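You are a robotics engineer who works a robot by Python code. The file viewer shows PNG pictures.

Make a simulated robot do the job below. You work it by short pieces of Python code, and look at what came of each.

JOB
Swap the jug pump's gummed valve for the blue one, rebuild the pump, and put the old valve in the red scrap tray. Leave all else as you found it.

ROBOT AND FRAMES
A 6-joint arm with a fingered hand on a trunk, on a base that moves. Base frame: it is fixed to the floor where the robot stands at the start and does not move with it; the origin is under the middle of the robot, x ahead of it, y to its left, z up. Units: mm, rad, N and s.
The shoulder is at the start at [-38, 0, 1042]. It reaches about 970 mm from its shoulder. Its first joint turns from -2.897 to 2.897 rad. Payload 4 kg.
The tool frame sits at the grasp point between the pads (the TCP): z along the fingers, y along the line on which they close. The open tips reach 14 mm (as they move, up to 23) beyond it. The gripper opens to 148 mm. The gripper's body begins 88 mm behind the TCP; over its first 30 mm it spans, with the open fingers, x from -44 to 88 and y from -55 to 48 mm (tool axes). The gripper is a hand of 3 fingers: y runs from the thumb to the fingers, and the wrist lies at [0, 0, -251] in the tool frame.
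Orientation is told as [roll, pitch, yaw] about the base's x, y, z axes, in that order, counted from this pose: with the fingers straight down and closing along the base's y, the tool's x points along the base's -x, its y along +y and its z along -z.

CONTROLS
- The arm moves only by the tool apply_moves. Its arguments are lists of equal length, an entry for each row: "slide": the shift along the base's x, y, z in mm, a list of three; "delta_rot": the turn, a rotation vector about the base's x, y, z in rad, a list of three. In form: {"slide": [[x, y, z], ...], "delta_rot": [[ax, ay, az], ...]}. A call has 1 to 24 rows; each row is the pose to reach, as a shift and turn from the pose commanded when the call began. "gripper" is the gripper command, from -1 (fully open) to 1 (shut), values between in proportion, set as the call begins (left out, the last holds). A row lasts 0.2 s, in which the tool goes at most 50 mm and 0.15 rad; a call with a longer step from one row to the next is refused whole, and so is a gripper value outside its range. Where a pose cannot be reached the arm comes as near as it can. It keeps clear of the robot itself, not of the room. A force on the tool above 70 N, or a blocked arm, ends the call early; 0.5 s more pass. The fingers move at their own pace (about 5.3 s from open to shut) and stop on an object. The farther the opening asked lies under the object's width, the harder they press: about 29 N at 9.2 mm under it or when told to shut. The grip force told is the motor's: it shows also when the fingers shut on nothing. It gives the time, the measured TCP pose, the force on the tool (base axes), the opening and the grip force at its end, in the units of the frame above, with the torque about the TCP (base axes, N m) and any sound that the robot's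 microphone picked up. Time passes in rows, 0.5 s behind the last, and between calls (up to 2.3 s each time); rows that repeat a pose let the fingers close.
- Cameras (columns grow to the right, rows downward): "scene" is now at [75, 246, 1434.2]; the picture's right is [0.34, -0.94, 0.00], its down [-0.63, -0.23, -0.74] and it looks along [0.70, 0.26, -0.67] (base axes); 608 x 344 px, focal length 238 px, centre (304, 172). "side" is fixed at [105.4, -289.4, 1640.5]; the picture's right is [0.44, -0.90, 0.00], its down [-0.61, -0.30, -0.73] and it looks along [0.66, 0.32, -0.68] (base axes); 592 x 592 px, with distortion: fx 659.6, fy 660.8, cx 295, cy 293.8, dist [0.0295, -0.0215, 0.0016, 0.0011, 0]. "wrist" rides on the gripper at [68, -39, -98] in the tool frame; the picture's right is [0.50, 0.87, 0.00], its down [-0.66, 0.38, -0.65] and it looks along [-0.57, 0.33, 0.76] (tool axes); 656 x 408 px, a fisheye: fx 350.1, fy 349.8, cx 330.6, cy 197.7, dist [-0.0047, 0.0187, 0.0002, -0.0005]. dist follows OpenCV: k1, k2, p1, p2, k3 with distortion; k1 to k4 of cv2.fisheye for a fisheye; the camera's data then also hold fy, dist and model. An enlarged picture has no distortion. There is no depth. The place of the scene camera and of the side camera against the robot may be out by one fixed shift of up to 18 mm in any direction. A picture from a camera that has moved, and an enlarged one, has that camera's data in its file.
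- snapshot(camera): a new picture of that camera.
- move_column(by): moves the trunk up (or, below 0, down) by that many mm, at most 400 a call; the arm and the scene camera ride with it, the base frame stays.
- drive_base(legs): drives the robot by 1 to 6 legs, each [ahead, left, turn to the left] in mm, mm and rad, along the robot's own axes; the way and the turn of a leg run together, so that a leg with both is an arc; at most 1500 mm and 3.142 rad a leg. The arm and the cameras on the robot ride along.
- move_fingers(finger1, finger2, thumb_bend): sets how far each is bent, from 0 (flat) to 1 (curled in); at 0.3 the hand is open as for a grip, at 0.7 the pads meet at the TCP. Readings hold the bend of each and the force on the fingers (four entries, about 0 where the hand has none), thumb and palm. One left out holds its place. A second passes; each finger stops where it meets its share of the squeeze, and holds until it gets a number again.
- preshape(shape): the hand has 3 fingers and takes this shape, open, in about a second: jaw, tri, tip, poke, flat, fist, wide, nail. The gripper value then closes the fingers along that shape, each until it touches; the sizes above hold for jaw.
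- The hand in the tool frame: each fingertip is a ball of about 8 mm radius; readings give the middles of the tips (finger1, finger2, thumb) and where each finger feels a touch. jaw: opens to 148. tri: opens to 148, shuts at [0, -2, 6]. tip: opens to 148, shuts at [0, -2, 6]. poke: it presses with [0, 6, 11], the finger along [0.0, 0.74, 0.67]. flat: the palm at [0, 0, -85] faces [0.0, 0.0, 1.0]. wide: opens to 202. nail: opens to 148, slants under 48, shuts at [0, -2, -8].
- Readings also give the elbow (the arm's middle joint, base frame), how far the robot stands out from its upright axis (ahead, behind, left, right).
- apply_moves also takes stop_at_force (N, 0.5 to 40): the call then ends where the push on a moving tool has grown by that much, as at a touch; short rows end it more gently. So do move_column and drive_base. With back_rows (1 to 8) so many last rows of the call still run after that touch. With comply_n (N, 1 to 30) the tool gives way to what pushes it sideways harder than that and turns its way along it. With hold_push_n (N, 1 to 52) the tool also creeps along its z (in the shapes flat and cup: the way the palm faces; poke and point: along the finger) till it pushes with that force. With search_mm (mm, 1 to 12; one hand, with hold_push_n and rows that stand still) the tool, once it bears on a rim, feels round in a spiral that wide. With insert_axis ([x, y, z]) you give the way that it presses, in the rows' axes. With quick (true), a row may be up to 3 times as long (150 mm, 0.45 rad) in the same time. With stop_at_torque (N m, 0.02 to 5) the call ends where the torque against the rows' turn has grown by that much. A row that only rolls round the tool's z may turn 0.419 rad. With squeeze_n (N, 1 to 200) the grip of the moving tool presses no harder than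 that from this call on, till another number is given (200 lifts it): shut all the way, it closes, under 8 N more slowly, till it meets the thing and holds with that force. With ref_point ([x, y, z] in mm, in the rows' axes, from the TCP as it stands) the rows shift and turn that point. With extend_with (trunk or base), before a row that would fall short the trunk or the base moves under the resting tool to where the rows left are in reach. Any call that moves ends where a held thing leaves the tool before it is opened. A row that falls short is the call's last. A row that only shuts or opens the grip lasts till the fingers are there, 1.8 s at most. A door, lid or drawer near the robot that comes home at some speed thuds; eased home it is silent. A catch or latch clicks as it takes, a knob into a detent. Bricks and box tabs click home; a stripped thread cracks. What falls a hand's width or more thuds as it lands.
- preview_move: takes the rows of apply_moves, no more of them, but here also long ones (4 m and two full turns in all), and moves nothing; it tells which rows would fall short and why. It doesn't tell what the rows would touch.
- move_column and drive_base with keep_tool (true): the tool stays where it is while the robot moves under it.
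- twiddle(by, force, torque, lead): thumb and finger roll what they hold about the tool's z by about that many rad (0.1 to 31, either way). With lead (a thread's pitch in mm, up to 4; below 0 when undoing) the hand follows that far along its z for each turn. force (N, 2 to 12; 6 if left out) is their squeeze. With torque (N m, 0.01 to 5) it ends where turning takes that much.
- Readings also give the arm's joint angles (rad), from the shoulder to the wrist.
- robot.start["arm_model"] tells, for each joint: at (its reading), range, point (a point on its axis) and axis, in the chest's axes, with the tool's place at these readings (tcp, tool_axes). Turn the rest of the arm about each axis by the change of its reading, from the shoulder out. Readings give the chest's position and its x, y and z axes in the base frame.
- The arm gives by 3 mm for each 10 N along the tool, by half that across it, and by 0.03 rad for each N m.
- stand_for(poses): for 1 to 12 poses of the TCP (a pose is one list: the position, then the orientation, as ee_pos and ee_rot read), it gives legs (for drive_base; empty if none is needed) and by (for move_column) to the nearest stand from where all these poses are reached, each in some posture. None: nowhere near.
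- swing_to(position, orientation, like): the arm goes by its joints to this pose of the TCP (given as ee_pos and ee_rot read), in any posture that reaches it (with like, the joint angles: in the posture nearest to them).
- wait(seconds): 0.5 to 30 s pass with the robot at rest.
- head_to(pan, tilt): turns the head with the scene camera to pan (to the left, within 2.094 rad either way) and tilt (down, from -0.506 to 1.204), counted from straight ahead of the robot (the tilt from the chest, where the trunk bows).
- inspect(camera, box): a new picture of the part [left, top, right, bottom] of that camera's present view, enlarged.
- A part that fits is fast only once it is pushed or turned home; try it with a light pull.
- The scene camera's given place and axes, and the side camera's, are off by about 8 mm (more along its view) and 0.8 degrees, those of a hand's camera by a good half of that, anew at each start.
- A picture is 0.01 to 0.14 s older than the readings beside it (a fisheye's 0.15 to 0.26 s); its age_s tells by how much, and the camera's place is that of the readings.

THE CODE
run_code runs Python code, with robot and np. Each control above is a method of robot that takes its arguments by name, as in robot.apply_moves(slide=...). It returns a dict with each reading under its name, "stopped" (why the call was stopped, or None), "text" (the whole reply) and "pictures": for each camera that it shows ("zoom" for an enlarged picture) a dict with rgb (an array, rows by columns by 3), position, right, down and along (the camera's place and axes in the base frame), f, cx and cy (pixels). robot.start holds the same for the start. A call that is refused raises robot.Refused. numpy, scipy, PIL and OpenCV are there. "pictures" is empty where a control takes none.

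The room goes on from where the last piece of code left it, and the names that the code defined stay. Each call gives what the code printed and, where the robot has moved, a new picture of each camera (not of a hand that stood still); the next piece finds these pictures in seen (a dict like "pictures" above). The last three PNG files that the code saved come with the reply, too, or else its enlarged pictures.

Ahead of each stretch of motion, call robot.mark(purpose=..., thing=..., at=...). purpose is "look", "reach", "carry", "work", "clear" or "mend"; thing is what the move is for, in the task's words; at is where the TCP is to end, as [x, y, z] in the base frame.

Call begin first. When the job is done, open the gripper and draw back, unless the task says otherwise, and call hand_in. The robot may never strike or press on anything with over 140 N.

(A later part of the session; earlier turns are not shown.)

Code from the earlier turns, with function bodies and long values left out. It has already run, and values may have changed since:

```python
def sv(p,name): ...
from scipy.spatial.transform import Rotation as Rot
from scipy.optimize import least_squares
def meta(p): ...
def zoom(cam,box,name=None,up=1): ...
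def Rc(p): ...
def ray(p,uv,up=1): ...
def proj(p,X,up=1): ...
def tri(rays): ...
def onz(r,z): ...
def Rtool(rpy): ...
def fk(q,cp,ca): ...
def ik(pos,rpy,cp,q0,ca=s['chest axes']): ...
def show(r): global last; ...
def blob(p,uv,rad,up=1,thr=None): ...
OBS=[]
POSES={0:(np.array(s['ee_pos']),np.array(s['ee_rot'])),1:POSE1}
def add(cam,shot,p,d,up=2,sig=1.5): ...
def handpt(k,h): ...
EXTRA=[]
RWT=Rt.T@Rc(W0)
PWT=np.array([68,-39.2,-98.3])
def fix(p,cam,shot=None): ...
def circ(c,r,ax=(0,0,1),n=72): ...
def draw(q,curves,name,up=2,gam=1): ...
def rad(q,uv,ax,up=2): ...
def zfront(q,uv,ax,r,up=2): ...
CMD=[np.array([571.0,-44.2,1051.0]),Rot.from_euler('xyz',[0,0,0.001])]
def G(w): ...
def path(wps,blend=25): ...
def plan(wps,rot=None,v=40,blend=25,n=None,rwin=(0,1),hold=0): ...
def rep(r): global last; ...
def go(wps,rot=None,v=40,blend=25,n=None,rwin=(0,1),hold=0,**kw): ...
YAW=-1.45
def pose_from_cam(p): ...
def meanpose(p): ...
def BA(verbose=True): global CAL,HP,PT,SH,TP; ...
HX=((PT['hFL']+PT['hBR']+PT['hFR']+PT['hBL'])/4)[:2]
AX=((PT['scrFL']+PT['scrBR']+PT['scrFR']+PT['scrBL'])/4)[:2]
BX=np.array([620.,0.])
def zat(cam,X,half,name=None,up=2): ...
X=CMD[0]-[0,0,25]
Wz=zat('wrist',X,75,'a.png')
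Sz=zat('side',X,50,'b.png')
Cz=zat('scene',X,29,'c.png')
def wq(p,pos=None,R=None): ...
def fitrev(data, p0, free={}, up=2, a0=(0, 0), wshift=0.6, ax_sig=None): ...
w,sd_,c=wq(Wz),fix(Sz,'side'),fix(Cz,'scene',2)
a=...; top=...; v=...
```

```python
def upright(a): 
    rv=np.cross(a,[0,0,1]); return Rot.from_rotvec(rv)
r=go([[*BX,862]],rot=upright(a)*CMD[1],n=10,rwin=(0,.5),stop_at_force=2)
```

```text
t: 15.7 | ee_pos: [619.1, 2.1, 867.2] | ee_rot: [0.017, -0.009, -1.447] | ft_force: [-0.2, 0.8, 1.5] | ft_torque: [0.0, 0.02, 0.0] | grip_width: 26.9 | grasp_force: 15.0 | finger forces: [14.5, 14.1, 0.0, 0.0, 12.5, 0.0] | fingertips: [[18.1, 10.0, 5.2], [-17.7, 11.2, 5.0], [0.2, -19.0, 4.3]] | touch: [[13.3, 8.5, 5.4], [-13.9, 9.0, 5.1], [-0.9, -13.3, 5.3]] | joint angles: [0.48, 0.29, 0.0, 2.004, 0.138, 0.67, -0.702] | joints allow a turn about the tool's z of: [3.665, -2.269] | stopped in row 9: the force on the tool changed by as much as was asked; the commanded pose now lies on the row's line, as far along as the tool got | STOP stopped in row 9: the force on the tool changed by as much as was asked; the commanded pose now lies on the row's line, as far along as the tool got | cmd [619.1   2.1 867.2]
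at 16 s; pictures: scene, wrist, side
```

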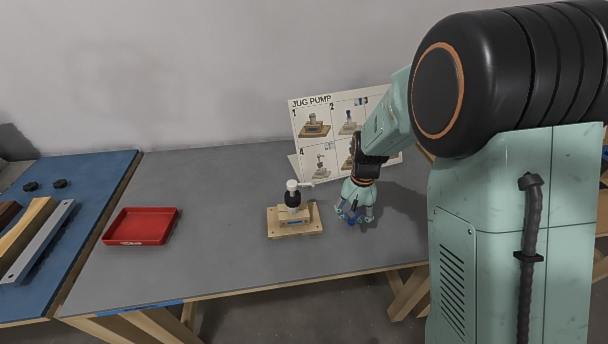

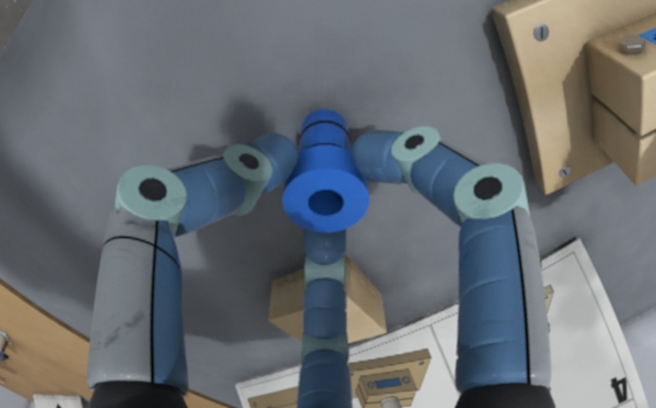

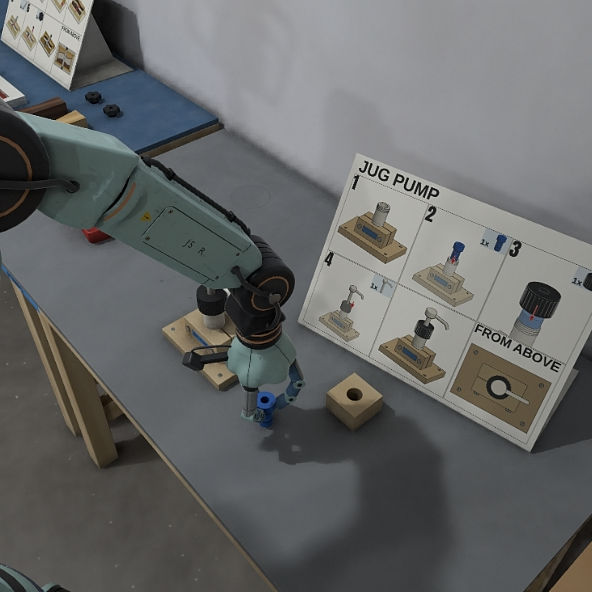

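```python
CMD[0]=np.array([620,0,867.0]); CMD[1]=upright(a)*Rot.from_euler('xyz',[0,0,YAW])
robot.mark(purpose='clear',thing='blue valve',at=[620,0,930])
r=go([CMD[0]],n=3,gripper=G(50))
assert r['grip_width']>44
robot.mark(purpose='reach',thing='pump plunger',at=[*AX,983])
r=go([[620,0,1040],[*AX,1040],[*AX,1012]],rot=[0,0,YAW],v=40,blend=45)
W3=zat('wrist',[*AX,930],110,'a.png');S3=zat('side',[*AX,985],55,'b.png');C3=zat('scene',[*AX,985],32,'c.png')
```

```text
t: 17.2 | ee_pos: [619.6, -0.5, 868.7] | ee_rot: [0.017, -0.009, -1.447] | ft_force: [0.0, 0.1, 0.1] | mean force: [-0.04, 0.02, 0.3] | ft_torque: [-0.01, -0.02, -0.02] | grip_width: 52.0 | grasp_force: 0.0 | finger forces: [0.1, 0.0, 0.1, 0.0, 0.0, 0.0] | fingertips: [[28.1, 17.2, 5.9], [-28.5, 15.6, 5.8], [-0.2, -33.1, 6.0]] | joint angles: [0.482, 0.29, 0.0, 2.004, 0.14, 0.67, -0.705] | joints allow a turn about the tool's z of: [3.665, -2.269] | STOP None | cmd [620.   0. 867.]
t: 20.5 | ee_pos: [721.5, 151.0, 1012.0] | ee_rot: [-0.004, -0.001, -1.449] | ft_force: [0.0, -0.2, 0.0] | ft_torque: [0.0, 0.03, -0.01] | grip_width: 52.1 | grasp_force: 0.1 | finger forces: [0.1, 0.0, 0.0, 0.0, 0.0, 0.0] | fingertips: [[28.1, 17.2, 5.9], [-28.5, 15.6, 5.8], [-0.2, -33.1, 6.0]] | joint angles: [0.106, 0.216, 0.0, 1.604, 0.019, 1.141, -0.234] | joints allow a turn about the tool's z of: [3.142, -2.618] | STOP None | cmd [ 722.189  148.64  1012.   ]
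at 20 s; pictures: scene, wrist, side, a.png, b.png, c.png
```

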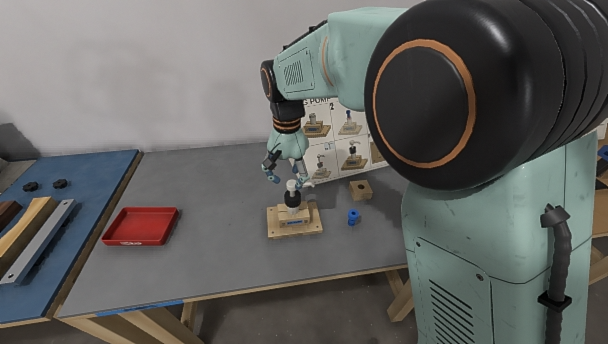

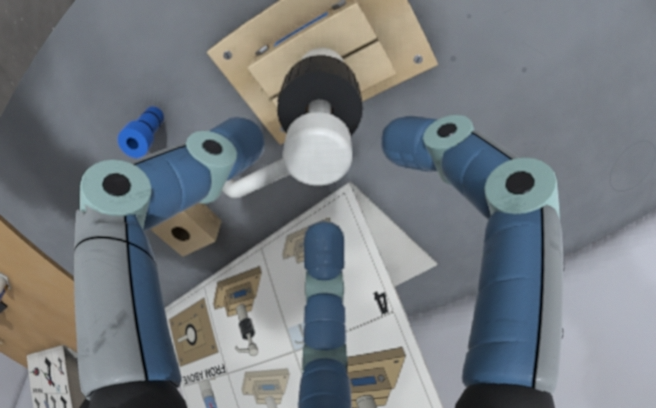

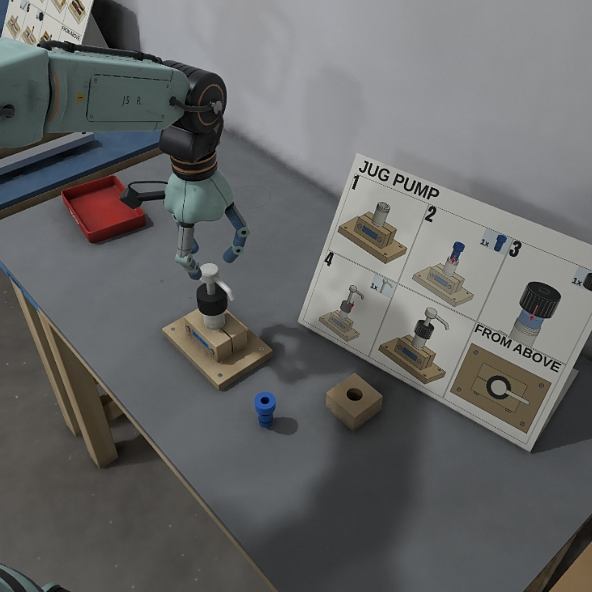

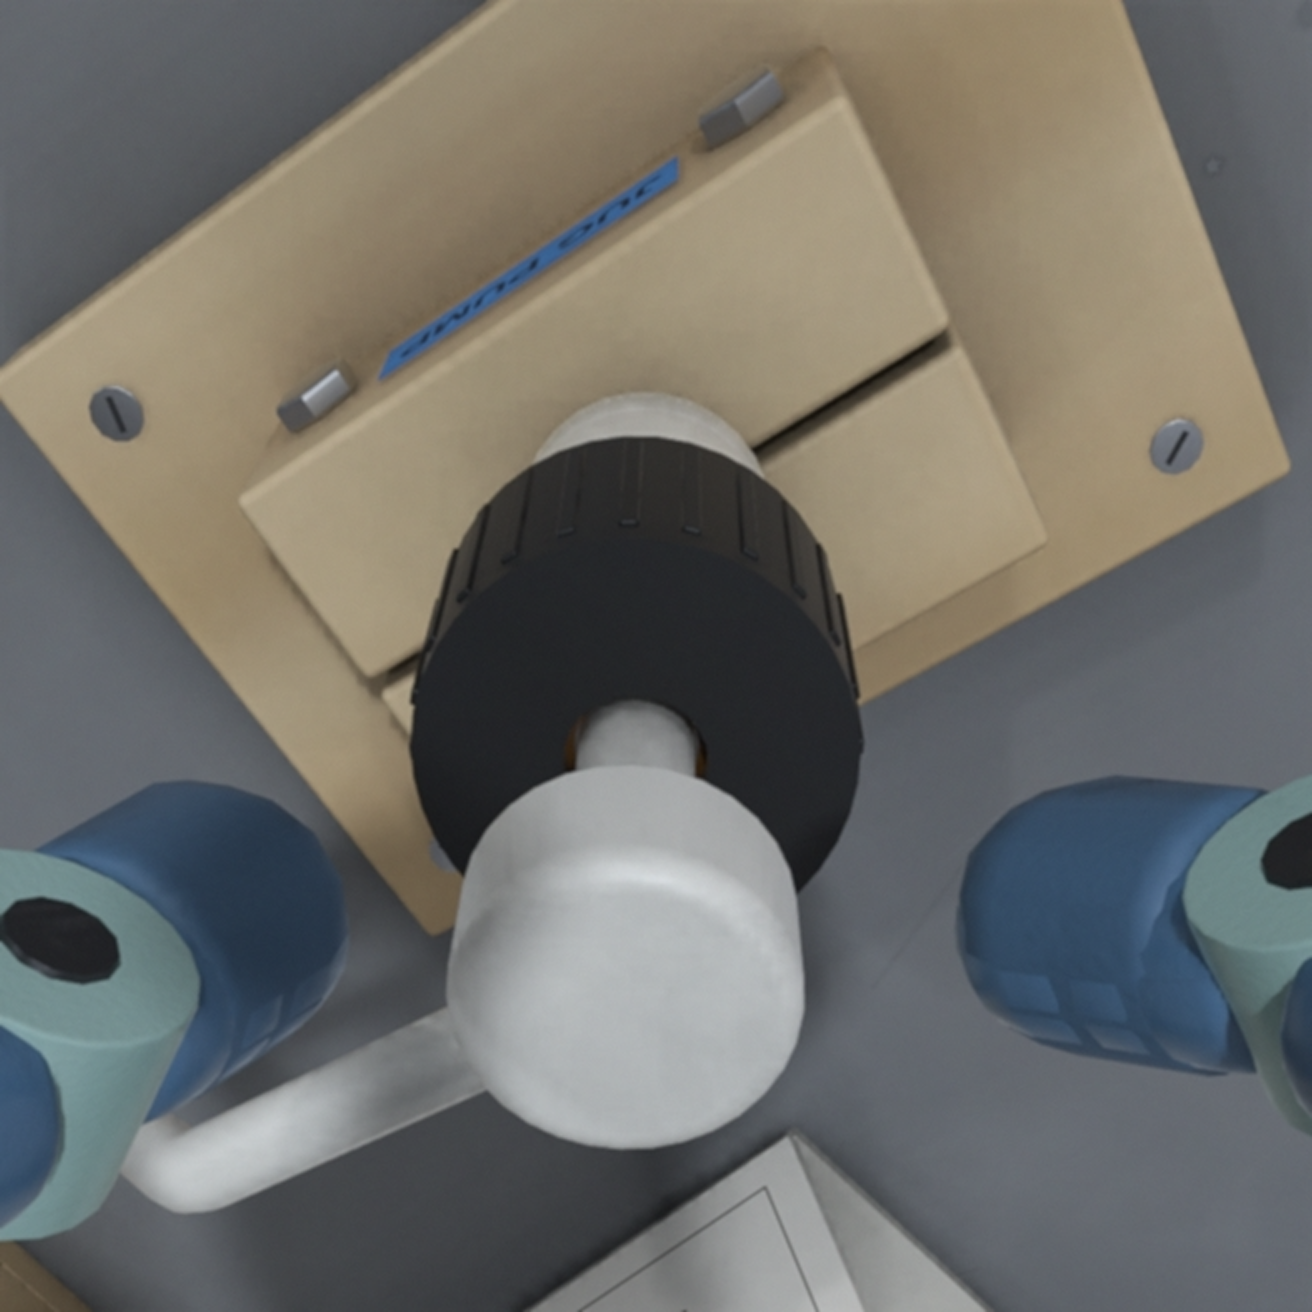

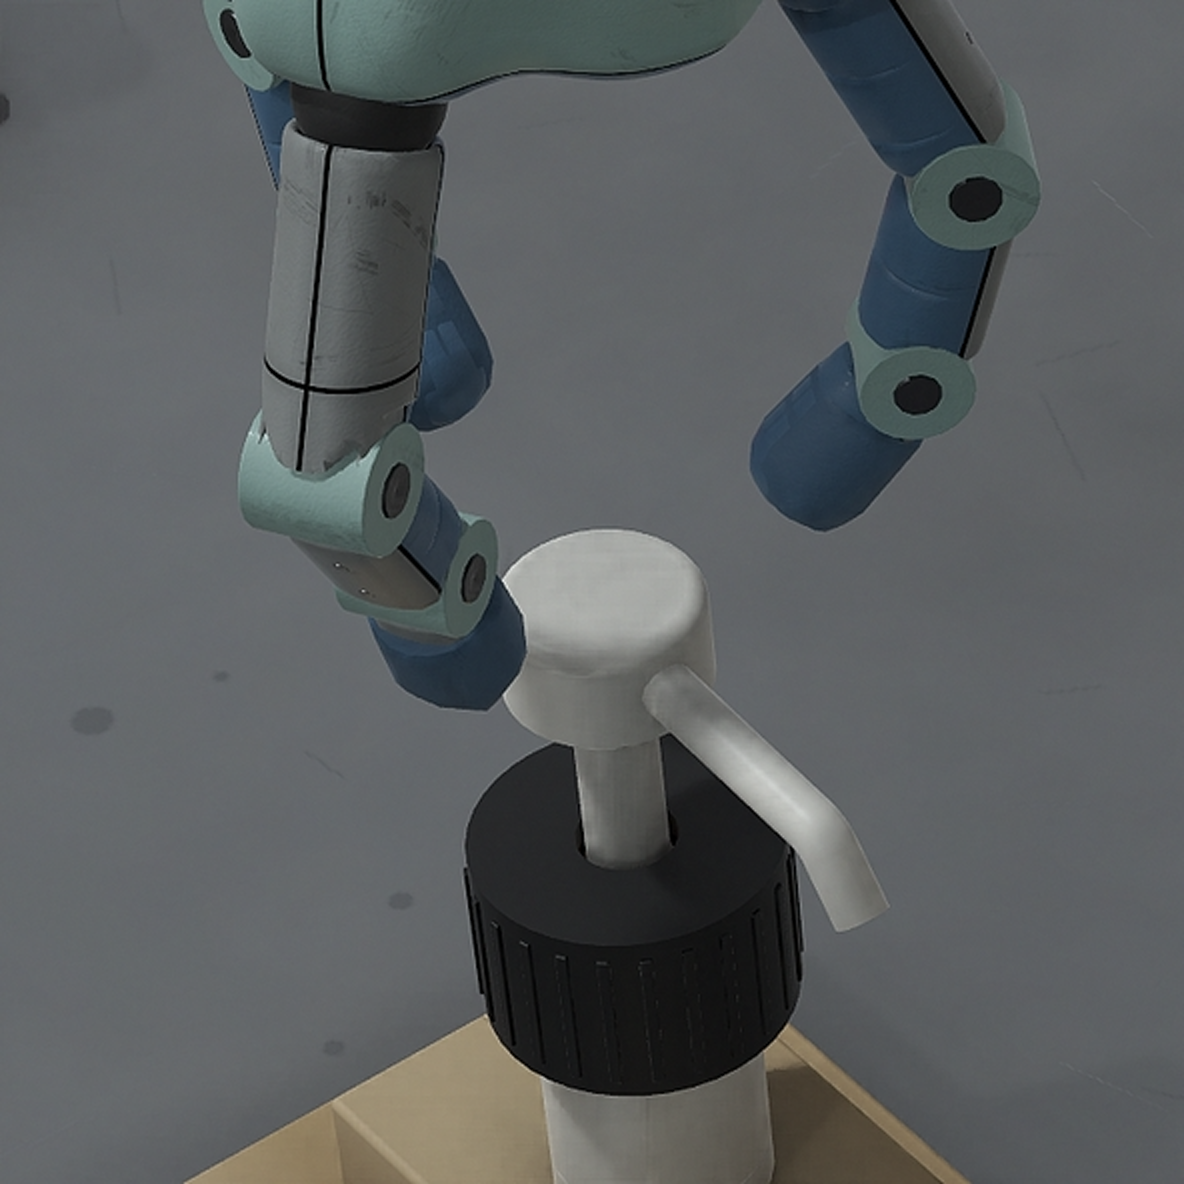

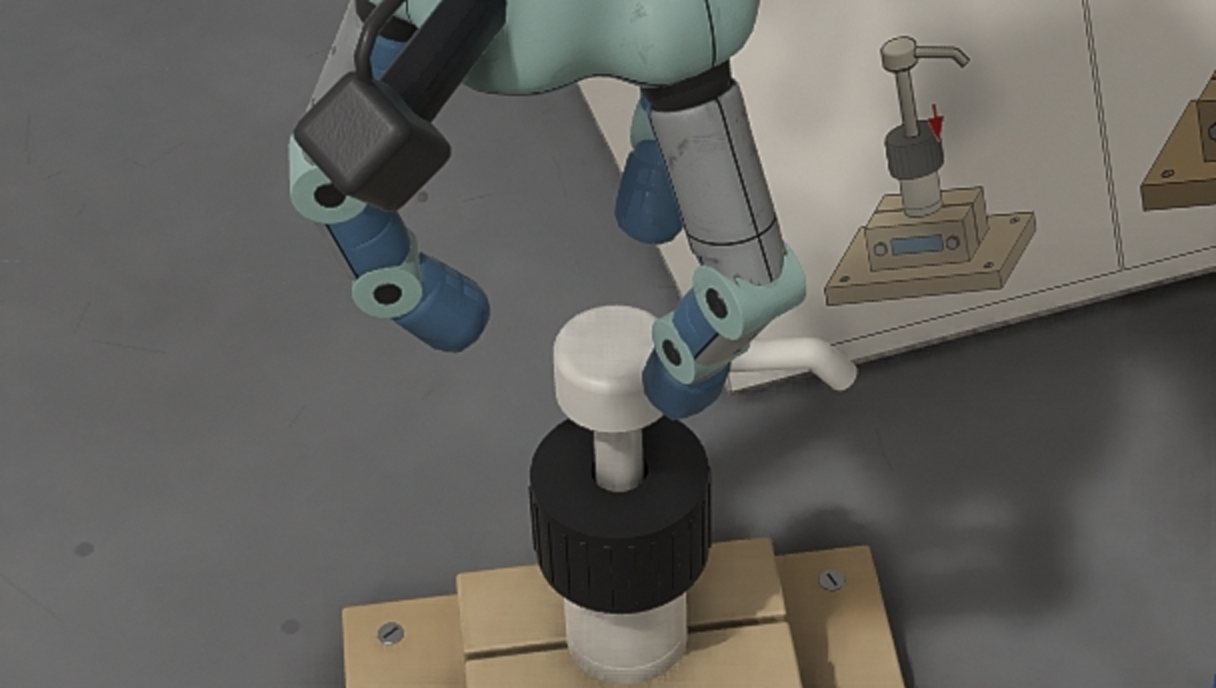

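```python
POSES[3]=meanpose(W3); print(pose_from_cam(W3),meta(C3))
add('wrist',3,W3,{'scrFR':(117,413),'scrBL':(1177,446)},2,1.2)
add('wrist',3,W3,{'blkFR':(241,501),'blkFL':(843,98)},2,4)
add('side',3,S3,{'H_2_P_+':(975,199),'H_2_D_+':(917,395)},2,2.5)
add('scene',3,C3,{'H_1_D_-':(387,293),'scrBL':(390,633),'scrBR':(831,579)},2,1.5)
d={}
for k,uv in {'H_1_P_-':(519,182),'H_1_D_-':(446,130)}.items(): d[k],n=blob(seen['wrist'],uv,17 if 'P' in k else 13)
add('wrist',3,seen['wrist'],d,1,.7)
BA(False)
```

```text
(array([ 720.887,  149.525, 1011.414]), array([-0.001, -0.002, -1.449])) {'position': array([ 316.6,  355.4, 1432.4]), 'right': array([-0.522, -0.853,  0.   ]), 'down': array([-0.581,  0.355, -0.732]), 'along': array([ 0.625, -0.382, -0.681]), 'f': 1279.9, 'cx': 371.2, 'cy': 112.9, 'age_s': 0.023}
cost 27.88105579856316 117 odo [-3.125 -2.021 -1.305] hand {1: array([ 67.138,   8.952, -45.753,  79.163,   8.4  , -13.71 ]), 2: array([ 59.249,   8.319, -40.342,  50.015,   8.   ,  -7.286]), 3: array([ 58.408,   9.76 , -41.73 ,  48.904,   8.7  ,  -8.527])}
wrist [ 1.784 -2.448 -2.596  4.476  6.548  7.192] [0.236 2.789 3.222 1.406 1.559 1.158]
scene [-0.765 -8.875  3.234  4.606 -0.845 -2.915] [1.501 3.338 3.16  1.873 2.009 1.367]
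side [10.231  2.01  -3.429 -3.088  0.709 -4.041] [1.623 3.424 3.277 1.689 1.73  1.367]
tool 0 [ 318.566 -244.851 1050.547] [ 0.    -0.001 -0.   ] [ 0.066  0.449  0.247  0.098 -0.593  0.718]
tool 1 [ 570.244  -44.648 1050.739] [-0.001  0.    -0.   ] [-0.656 -0.548 -0.261 -0.523  0.294 -1.37 ]
tool 2 [ 705.023 -107.669  914.269] [-0.001 -0.005 -1.448] [ 0.079 -0.388 -0.062  0.01   0.239  0.642]
tool 3 [ 721.614  150.811 1011.874] [-0.003 -0.001 -1.449] [ 0.088  1.09   0.069  0.509  0.233 -0.301]
blue [ 703.563 -107.614  878.144] [0.512 0.488 4.328]
headtop [721.801 147.135 985.683] [0.642 0.687 4.317]
hFRb [ 664.391 -123.896  815.951] [0.511 0.509 4.355]
pump axis [721.52  147.179 832.294] holder [ 703.748 -107.544  849.676]
at 20 s; pictures: none, as the robot has not moved
```

```python
def axes():
    global HX,AX
    HX=((PT['hFL']+PT['hBR']+PT['hFR']+PT['hBL'])/4)[:2]; AX=((PT['scrFL']+PT['scrBR']+PT['scrFR']+PT['scrBL'])/4)[:2]
axes()
AXC=CMD[0][:2]+AX-TP[3][0][:2]; print(AXC)
robot.mark(purpose='reach',thing='pump plunger',at=[*AX,983])
r=go([[*AXC,1000],[*AXC,983]],v=14,blend=8,gripper=G(41))
r=go([CMD[0]],n=5,gripper=1,squeeze_n=20)
```

```text
[722.096 145.007]
t: 21.8 | ee_pos: [721.3, 145.6, 983.5] | ee_rot: [-0.004, -0.001, -1.449] | ft_force: [-1.1, 0.8, -0.5] | ft_torque: [-0.03, -0.04, 0.01] | grip_width: 40.3 | grasp_force: 0.1 | finger forces: [0.0, 0.0, 0.0, 0.1, 0.1, 0.0] | fingertips: [[24.0, 13.8, 5.8], [-24.9, 14.2, 6.1], [0.4, -28.4, 6.0]] | joint angles: [0.115, 0.243, 0.0, 1.649, 0.021, 1.068, -0.244] | joints allow a turn about the tool's z of: [3.142, -2.618] | STOP None | cmd [722.096 145.007 983.   ]
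t: 24.1 | ee_pos: [721.2, 145.7, 983.3] | ee_rot: [-0.004, -0.001, -1.449] | ft_force: [-1.0, -0.8, 0.8] | mean force: [-0.52, -0.29, 0.07] | ft_torque: [0.01, 0.04, -0.03] | grip_width: 25.2 | grasp_force: 19.1 | finger forces: [15.0, 14.9, 0.0, 0.1, 17.1, 0.0] | fingertips: [[17.1, 9.6, 5.2], [-17.6, 9.6, 4.7], [0.5, -20.2, 4.8]] | touch: [[13.2, 6.6, 4.3], [-12.8, 6.9, 5.7], [0.2, -15.5, 6.7]] | joint angles: [0.115, 0.243, 0.0, 1.649, 0.021, 1.068, -0.244] | joints allow a turn about the tool's z of: [3.142, -2.618] | STOP None | cmd [722.096 145.007 983.   ]
at 24 s; pictures: scene, wrist, side
```

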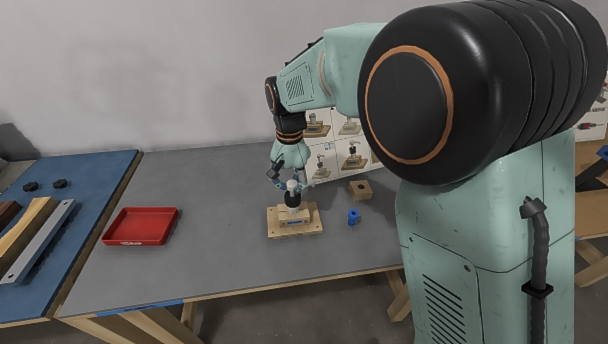

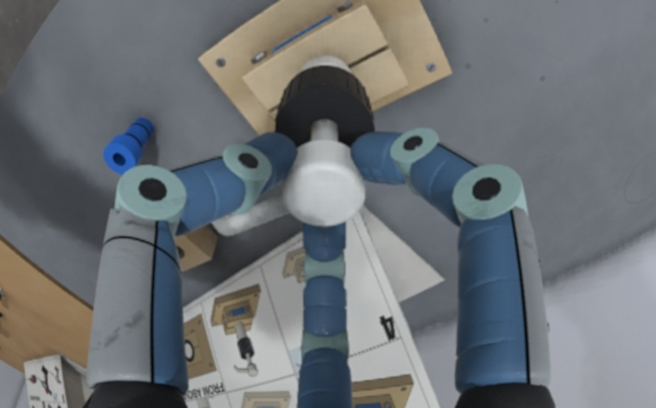

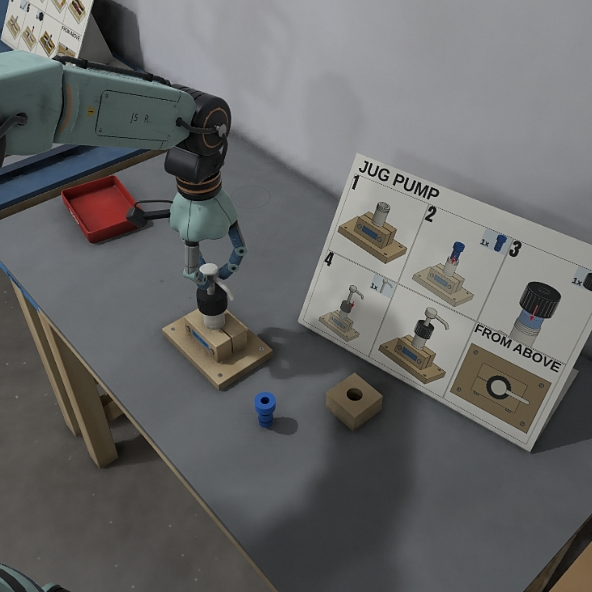

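```python
Wg=zat('wrist',[*AX,930],110); Sg=zat('side',[*AX,985],55)
robot.mark(purpose='work',thing='pump plunger',at=[*AX,1048])
r=go([[AXC[0],AXC[1]+.7,1048]],n=12,stop_at_force=20)
X=CMD[0]-[0,0,45]
Wz=zat('wrist',X,85,'a.png');Sz=zat('side',X,55,'b.png');Cz=zat('scene',X,32,'c.png')
```

```text
t: 27.4 | ee_pos: [720.0, 145.9, 1049.1] | ee_rot: [-0.004, -0.001, -1.449] | ft_force: [-0.2, 0.3, -0.4] | ft_torque: [0.02, -0.03, -0.01] | grip_width: 25.8 | grasp_force: 19.3 | finger forces: [17.6, 16.5, 0.0, 0.0, 19.2, 0.2] | fingertips: [[17.1, 9.6, 5.2], [-17.6, 9.6, 4.7], [0.5, -20.2, 4.8]] | touch: [[12.2, 6.0, 5.1], [-12.1, 7.7, 4.9], [-0.2, -15.2, 6.2]] | joint angles: [0.119, 0.188, 0.0, 1.534, 0.021, 1.237, -0.244] | joints allow a turn about the tool's z of: [3.142, -2.618] | heard: pop | STOP None | cmd [ 722.096  145.707 1048.   ]
at 27 s; pictures: scene, wrist, side, a.png, b.png, c.png
```

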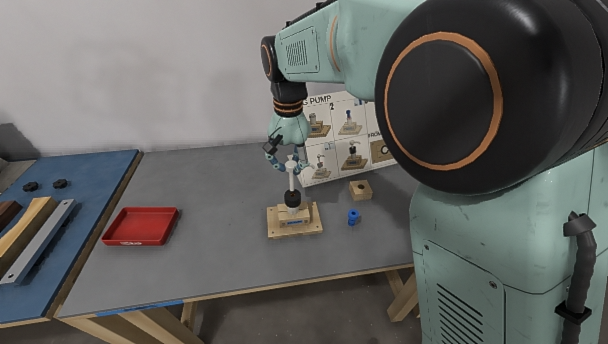

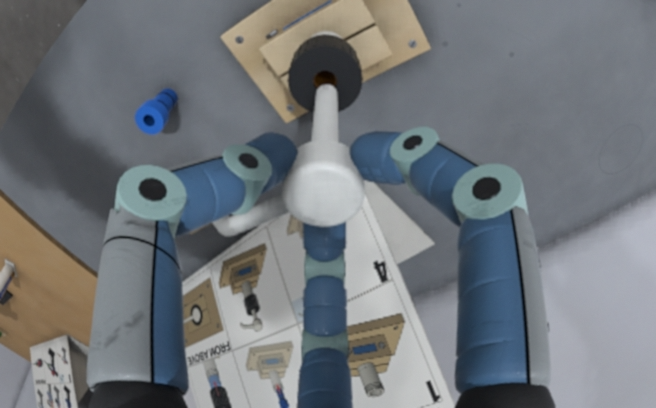

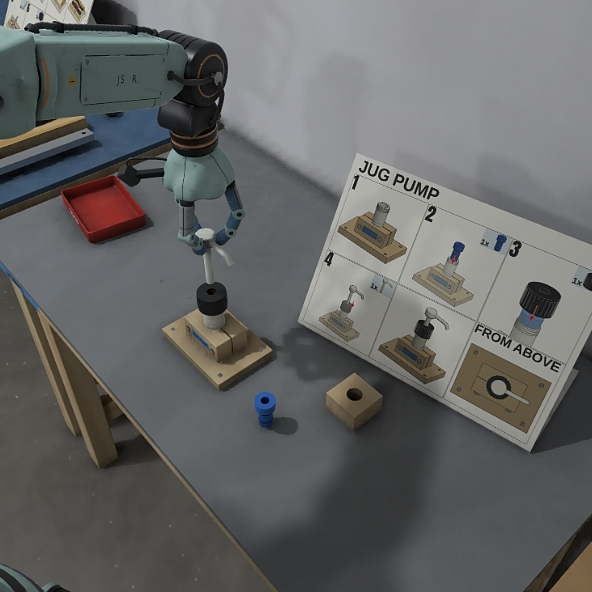

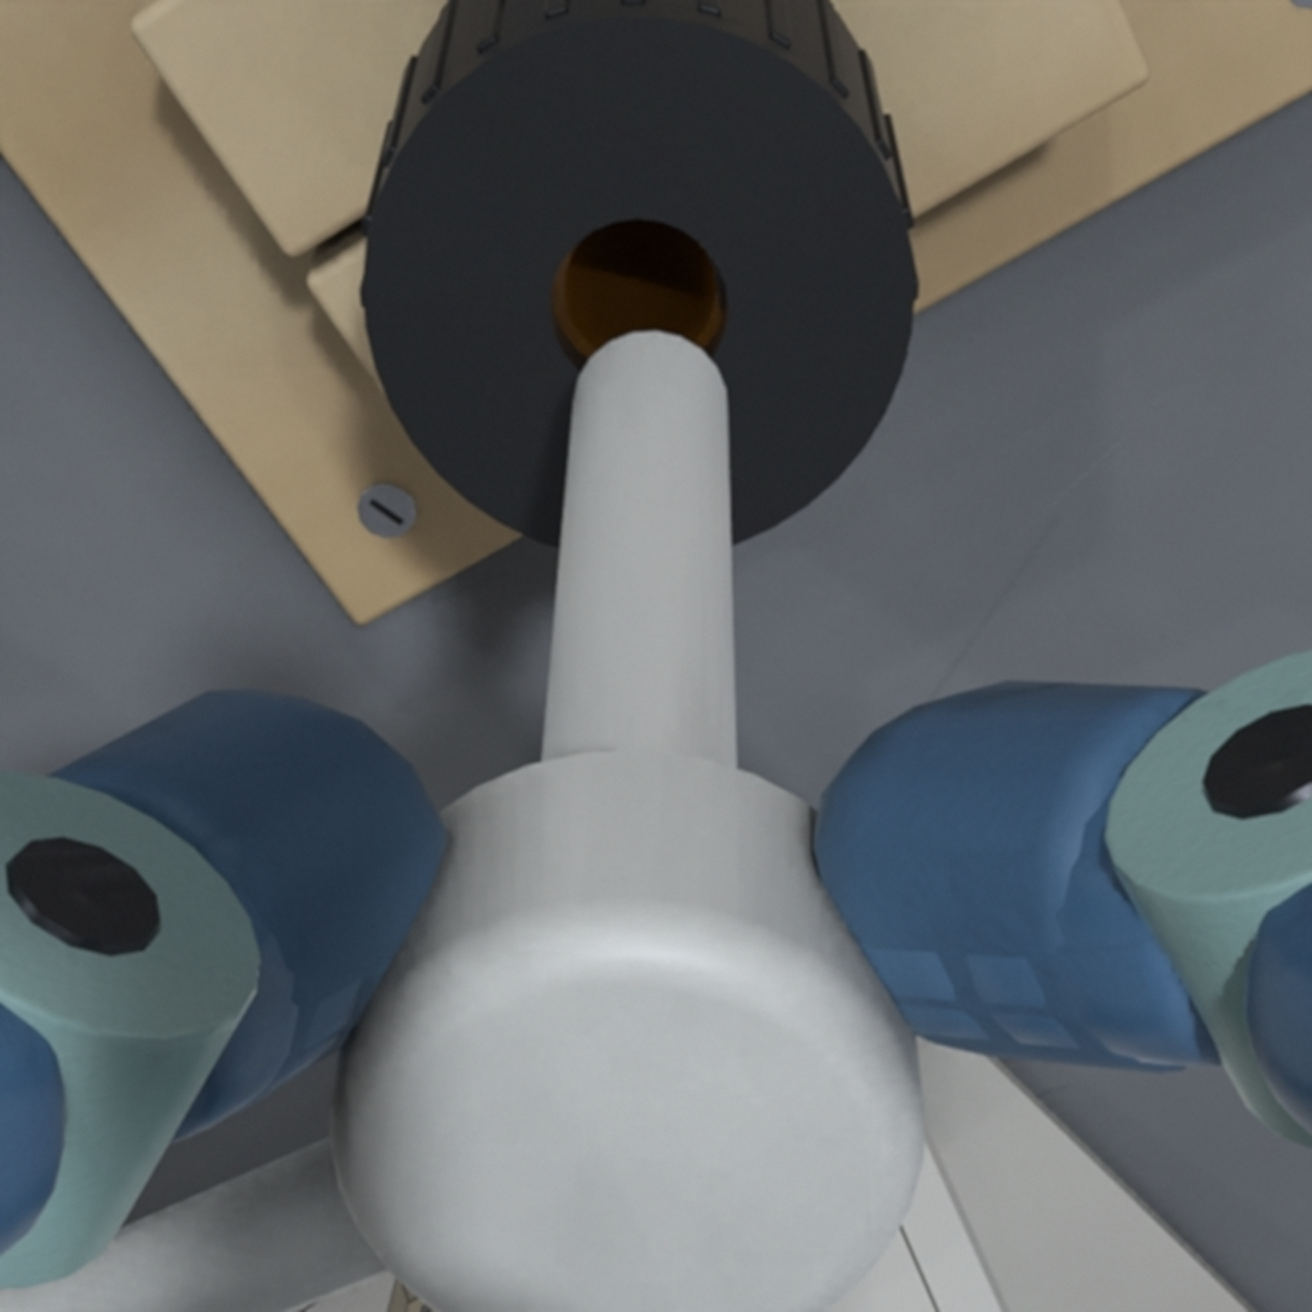

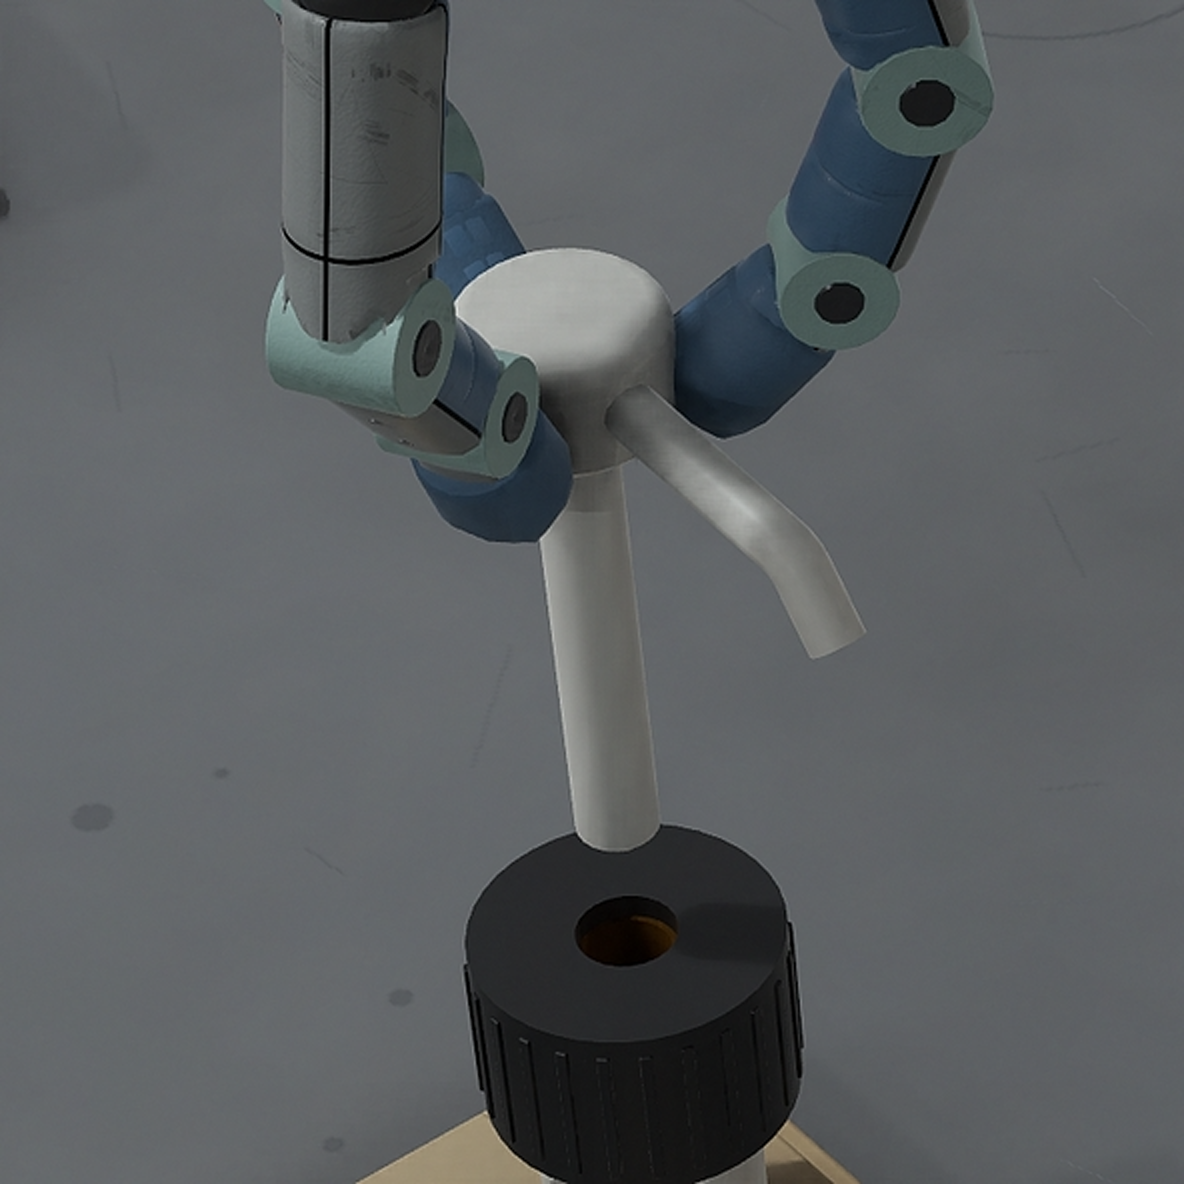

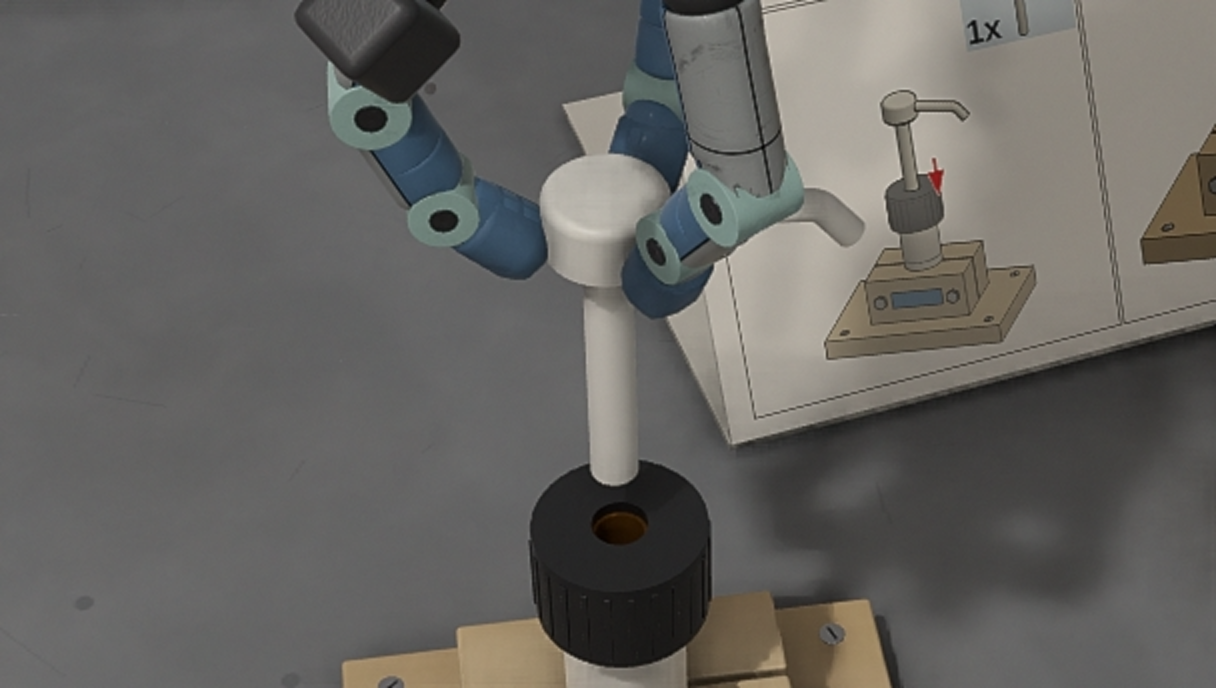

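```python
POSES[4]=meanpose(Wz)
add('wrist',4,Wz,{'scrBR':(387,511)},2,1.2)
add('wrist',4,Wz,{'blkFR':(133,27)},2,4)
add('wrist',4,Wz,{'colhole':(640,303)},2,3)
add('side',4,Sz,{'H_2_P_+':(926,103),'H_2_D_+':(839,303),'colhole':(626.5,931)},2,2)
add('scene',4,Cz,{'H_1_P_-':(370,119),'H_1_D_-':(443,221),'scrBR':(832,634),'colhole':(620,524)},2,1.5)
d={}
for k,uv in {'H_1_P_-':(486,188),'H_1_D_-':(412,143)}.items(): d[k],n=blob(seen['wrist'],uv,17 if 'P' in k else 13)
add('wrist',4,seen['wrist'],d,1,.7)
add('wrist',4,seen['wrist'],{'scrFR':(239.5,40),'scrBL':(412,44)},1,1)
EXTRA.append(lambda P:(P['colhole']-(P['scrFL']+P['scrBR'])/2)[:2]/.15)
BA(False); axes(); print(PT['colhole'])
w,sd_,c=wq(Wz,*TP[4]),fix(Sz,'side'),fix(Cz,'scene',4)
foot,a,v,ws=fitrev([(w,1,'c',0,'r',[(652,331),(600,349),(705,351)]),(w,1,'side',0,'r',[(572,420),(728,420),(543,750),(737,750)]),
(sd_,0,'c',0,'r',[(620,852),(590,846),(648,843)]),(sd_,0,'side',0,'r',[(541,550),(631,550),(573,810),(659,810)]),
(c,0,'c',0,'r',[(615,486)]),(c,0,'side',0,'r',[(584,310),(636,330),(590,460),(638,460)]),
(w,1,'c','hb',15,[(640,750),(500,775),(770,782)]),(sd_,0,'c','hb',15,[(580,474),(615,467)]),(c,0,'c','hb',15,[(606,288)]),(sd_,0,'pt','ht',0,[(562,306)]),(c,0,'pt','ht',0,[(604,190)])],CMD[0]-[0,0,85],{'r':6,'hb':-75,'ht':-90},wshift=.3)
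print(foot-CMD[0])
```

```text
cost 32.41371803083228 131 odo [-3.318 -2.347 -1.528] hand {1: array([ 66.996,   8.839, -45.956,  79.013,   8.296, -13.945]), 2: array([ 59.096,   8.333, -40.664,  49.897,   8.004,  -7.658]), 3: array([ 58.466,   8.856, -41.196,  48.824,   8.362,  -8.418]), 4: array([ 50.344,  10.609, -40.227,  37.195,   9.228,  -8.21 ])}
wrist [ 1.744 -2.166 -2.564  4.742  6.688  7.25 ] [0.213 2.767 3.201 1.334 1.358 1.1  ]
scene [ 0.075 -8.755  4.189  4.841 -1.248 -3.214] [1.309 3.265 3.085 1.737 1.849 1.26 ]
side [10.606  1.665 -2.449 -3.605  0.562 -4.04 ] [1.535 3.394 3.199 1.643 1.605 1.21 ]
tool 0 [ 318.661 -244.707 1050.584] [ 0.    -0.001 -0.   ] [ 0.161  0.593  0.284  0.104 -0.809  0.761]
tool 1 [ 570.21   -44.953 1050.565] [-0.001  0.    -0.   ] [-0.69  -0.853 -0.435 -0.724  0.398 -1.239]
tool 2 [ 704.849 -107.846  914.15 ] [-0.002 -0.005 -1.448] [-0.094 -0.565 -0.18   0.037  0.37   0.641]
tool 3 [ 721.331  150.266 1011.782] [-0.003 -0.001 -1.449] [-0.194  0.544 -0.023  0.381  0.658 -0.233]
tool 4 [ 721.087  146.266 1048.517] [-0.003 -0.001 -1.449] [ 0.332  0.799  0.346  0.462 -0.554 -0.431]
blue [ 703.403 -107.83   878.411] [0.489 0.465 4.295]
headtop [721.478 146.521 985.86 ] [0.575 0.564 4.284]
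hFRb [ 664.286 -124.104  816.269] [0.492 0.487 4.32 ]
pump axis [721.18  146.57  832.698] holder [ 703.589 -107.763  849.957]
[721.171 146.575 939.815]
ref [722.41  146.625 960.006] axis [-0.01  -0.005  1.   ] wshift [ 0.33  -0.34   0.288] {'r': np.float64(6.08), 'hb': np.float64(-77.09), 'ht': np.float64(-93.83)} rms 0.76 sd [0.164 0.116 0.208 0.002 0.001]
[  0.314   0.918 -87.994]
at 27 s; pictures: none, as the robot has not moved
```

```python
SP=np.array([np.cos(np.radians(-113)),np.sin(np.radians(-113))])
tgt=HX+5.0*SP-[1.3,0.0]+[.65,.9]
robot.mark(purpose='carry',thing='pump plunger',at=[*tgt,915])
r=go([[715,60,1052],[*tgt,1020],[*tgt,946]],v=36,blend=60)
X=CMD[0]-[0,0,55]
Wz=zat('wrist',X,85,'a.png');Sz=zat('side',X,55,'b.png');Cz=zat('scene',X,32,'c.png')
```

```text
t: 30.6 | ee_pos: [699.7, -110.7, 946.1] | ee_rot: [-0.002, -0.001, -1.449] | ft_force: [0.2, 0.0, 0.5] | ft_torque: [0.01, 0.01, -0.01] | grip_width: 26.0 | grasp_force: 19.4 | finger forces: [18.2, 17.2, 0.1, 0.0, 21.0, 0.1] | fingertips: [[18.6, 9.0, 5.5], [-16.9, 10.2, 4.6], [0.5, -20.2, 4.8]] | touch: [[13.8, 6.9, 5.4], [-12.0, 7.2, 4.9], [-0.3, -14.9, 6.1]] | joint angles: [0.606, 0.478, 0.0, 1.414, 0.113, 1.1, -0.77] | joints allow a turn about the tool's z of: [3.665, -2.094] | STOP None | cmd [ 700.985 -111.466  946.   ]
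at 31 s; pictures: scene, wrist, side, a.png, b.png, c.png
```

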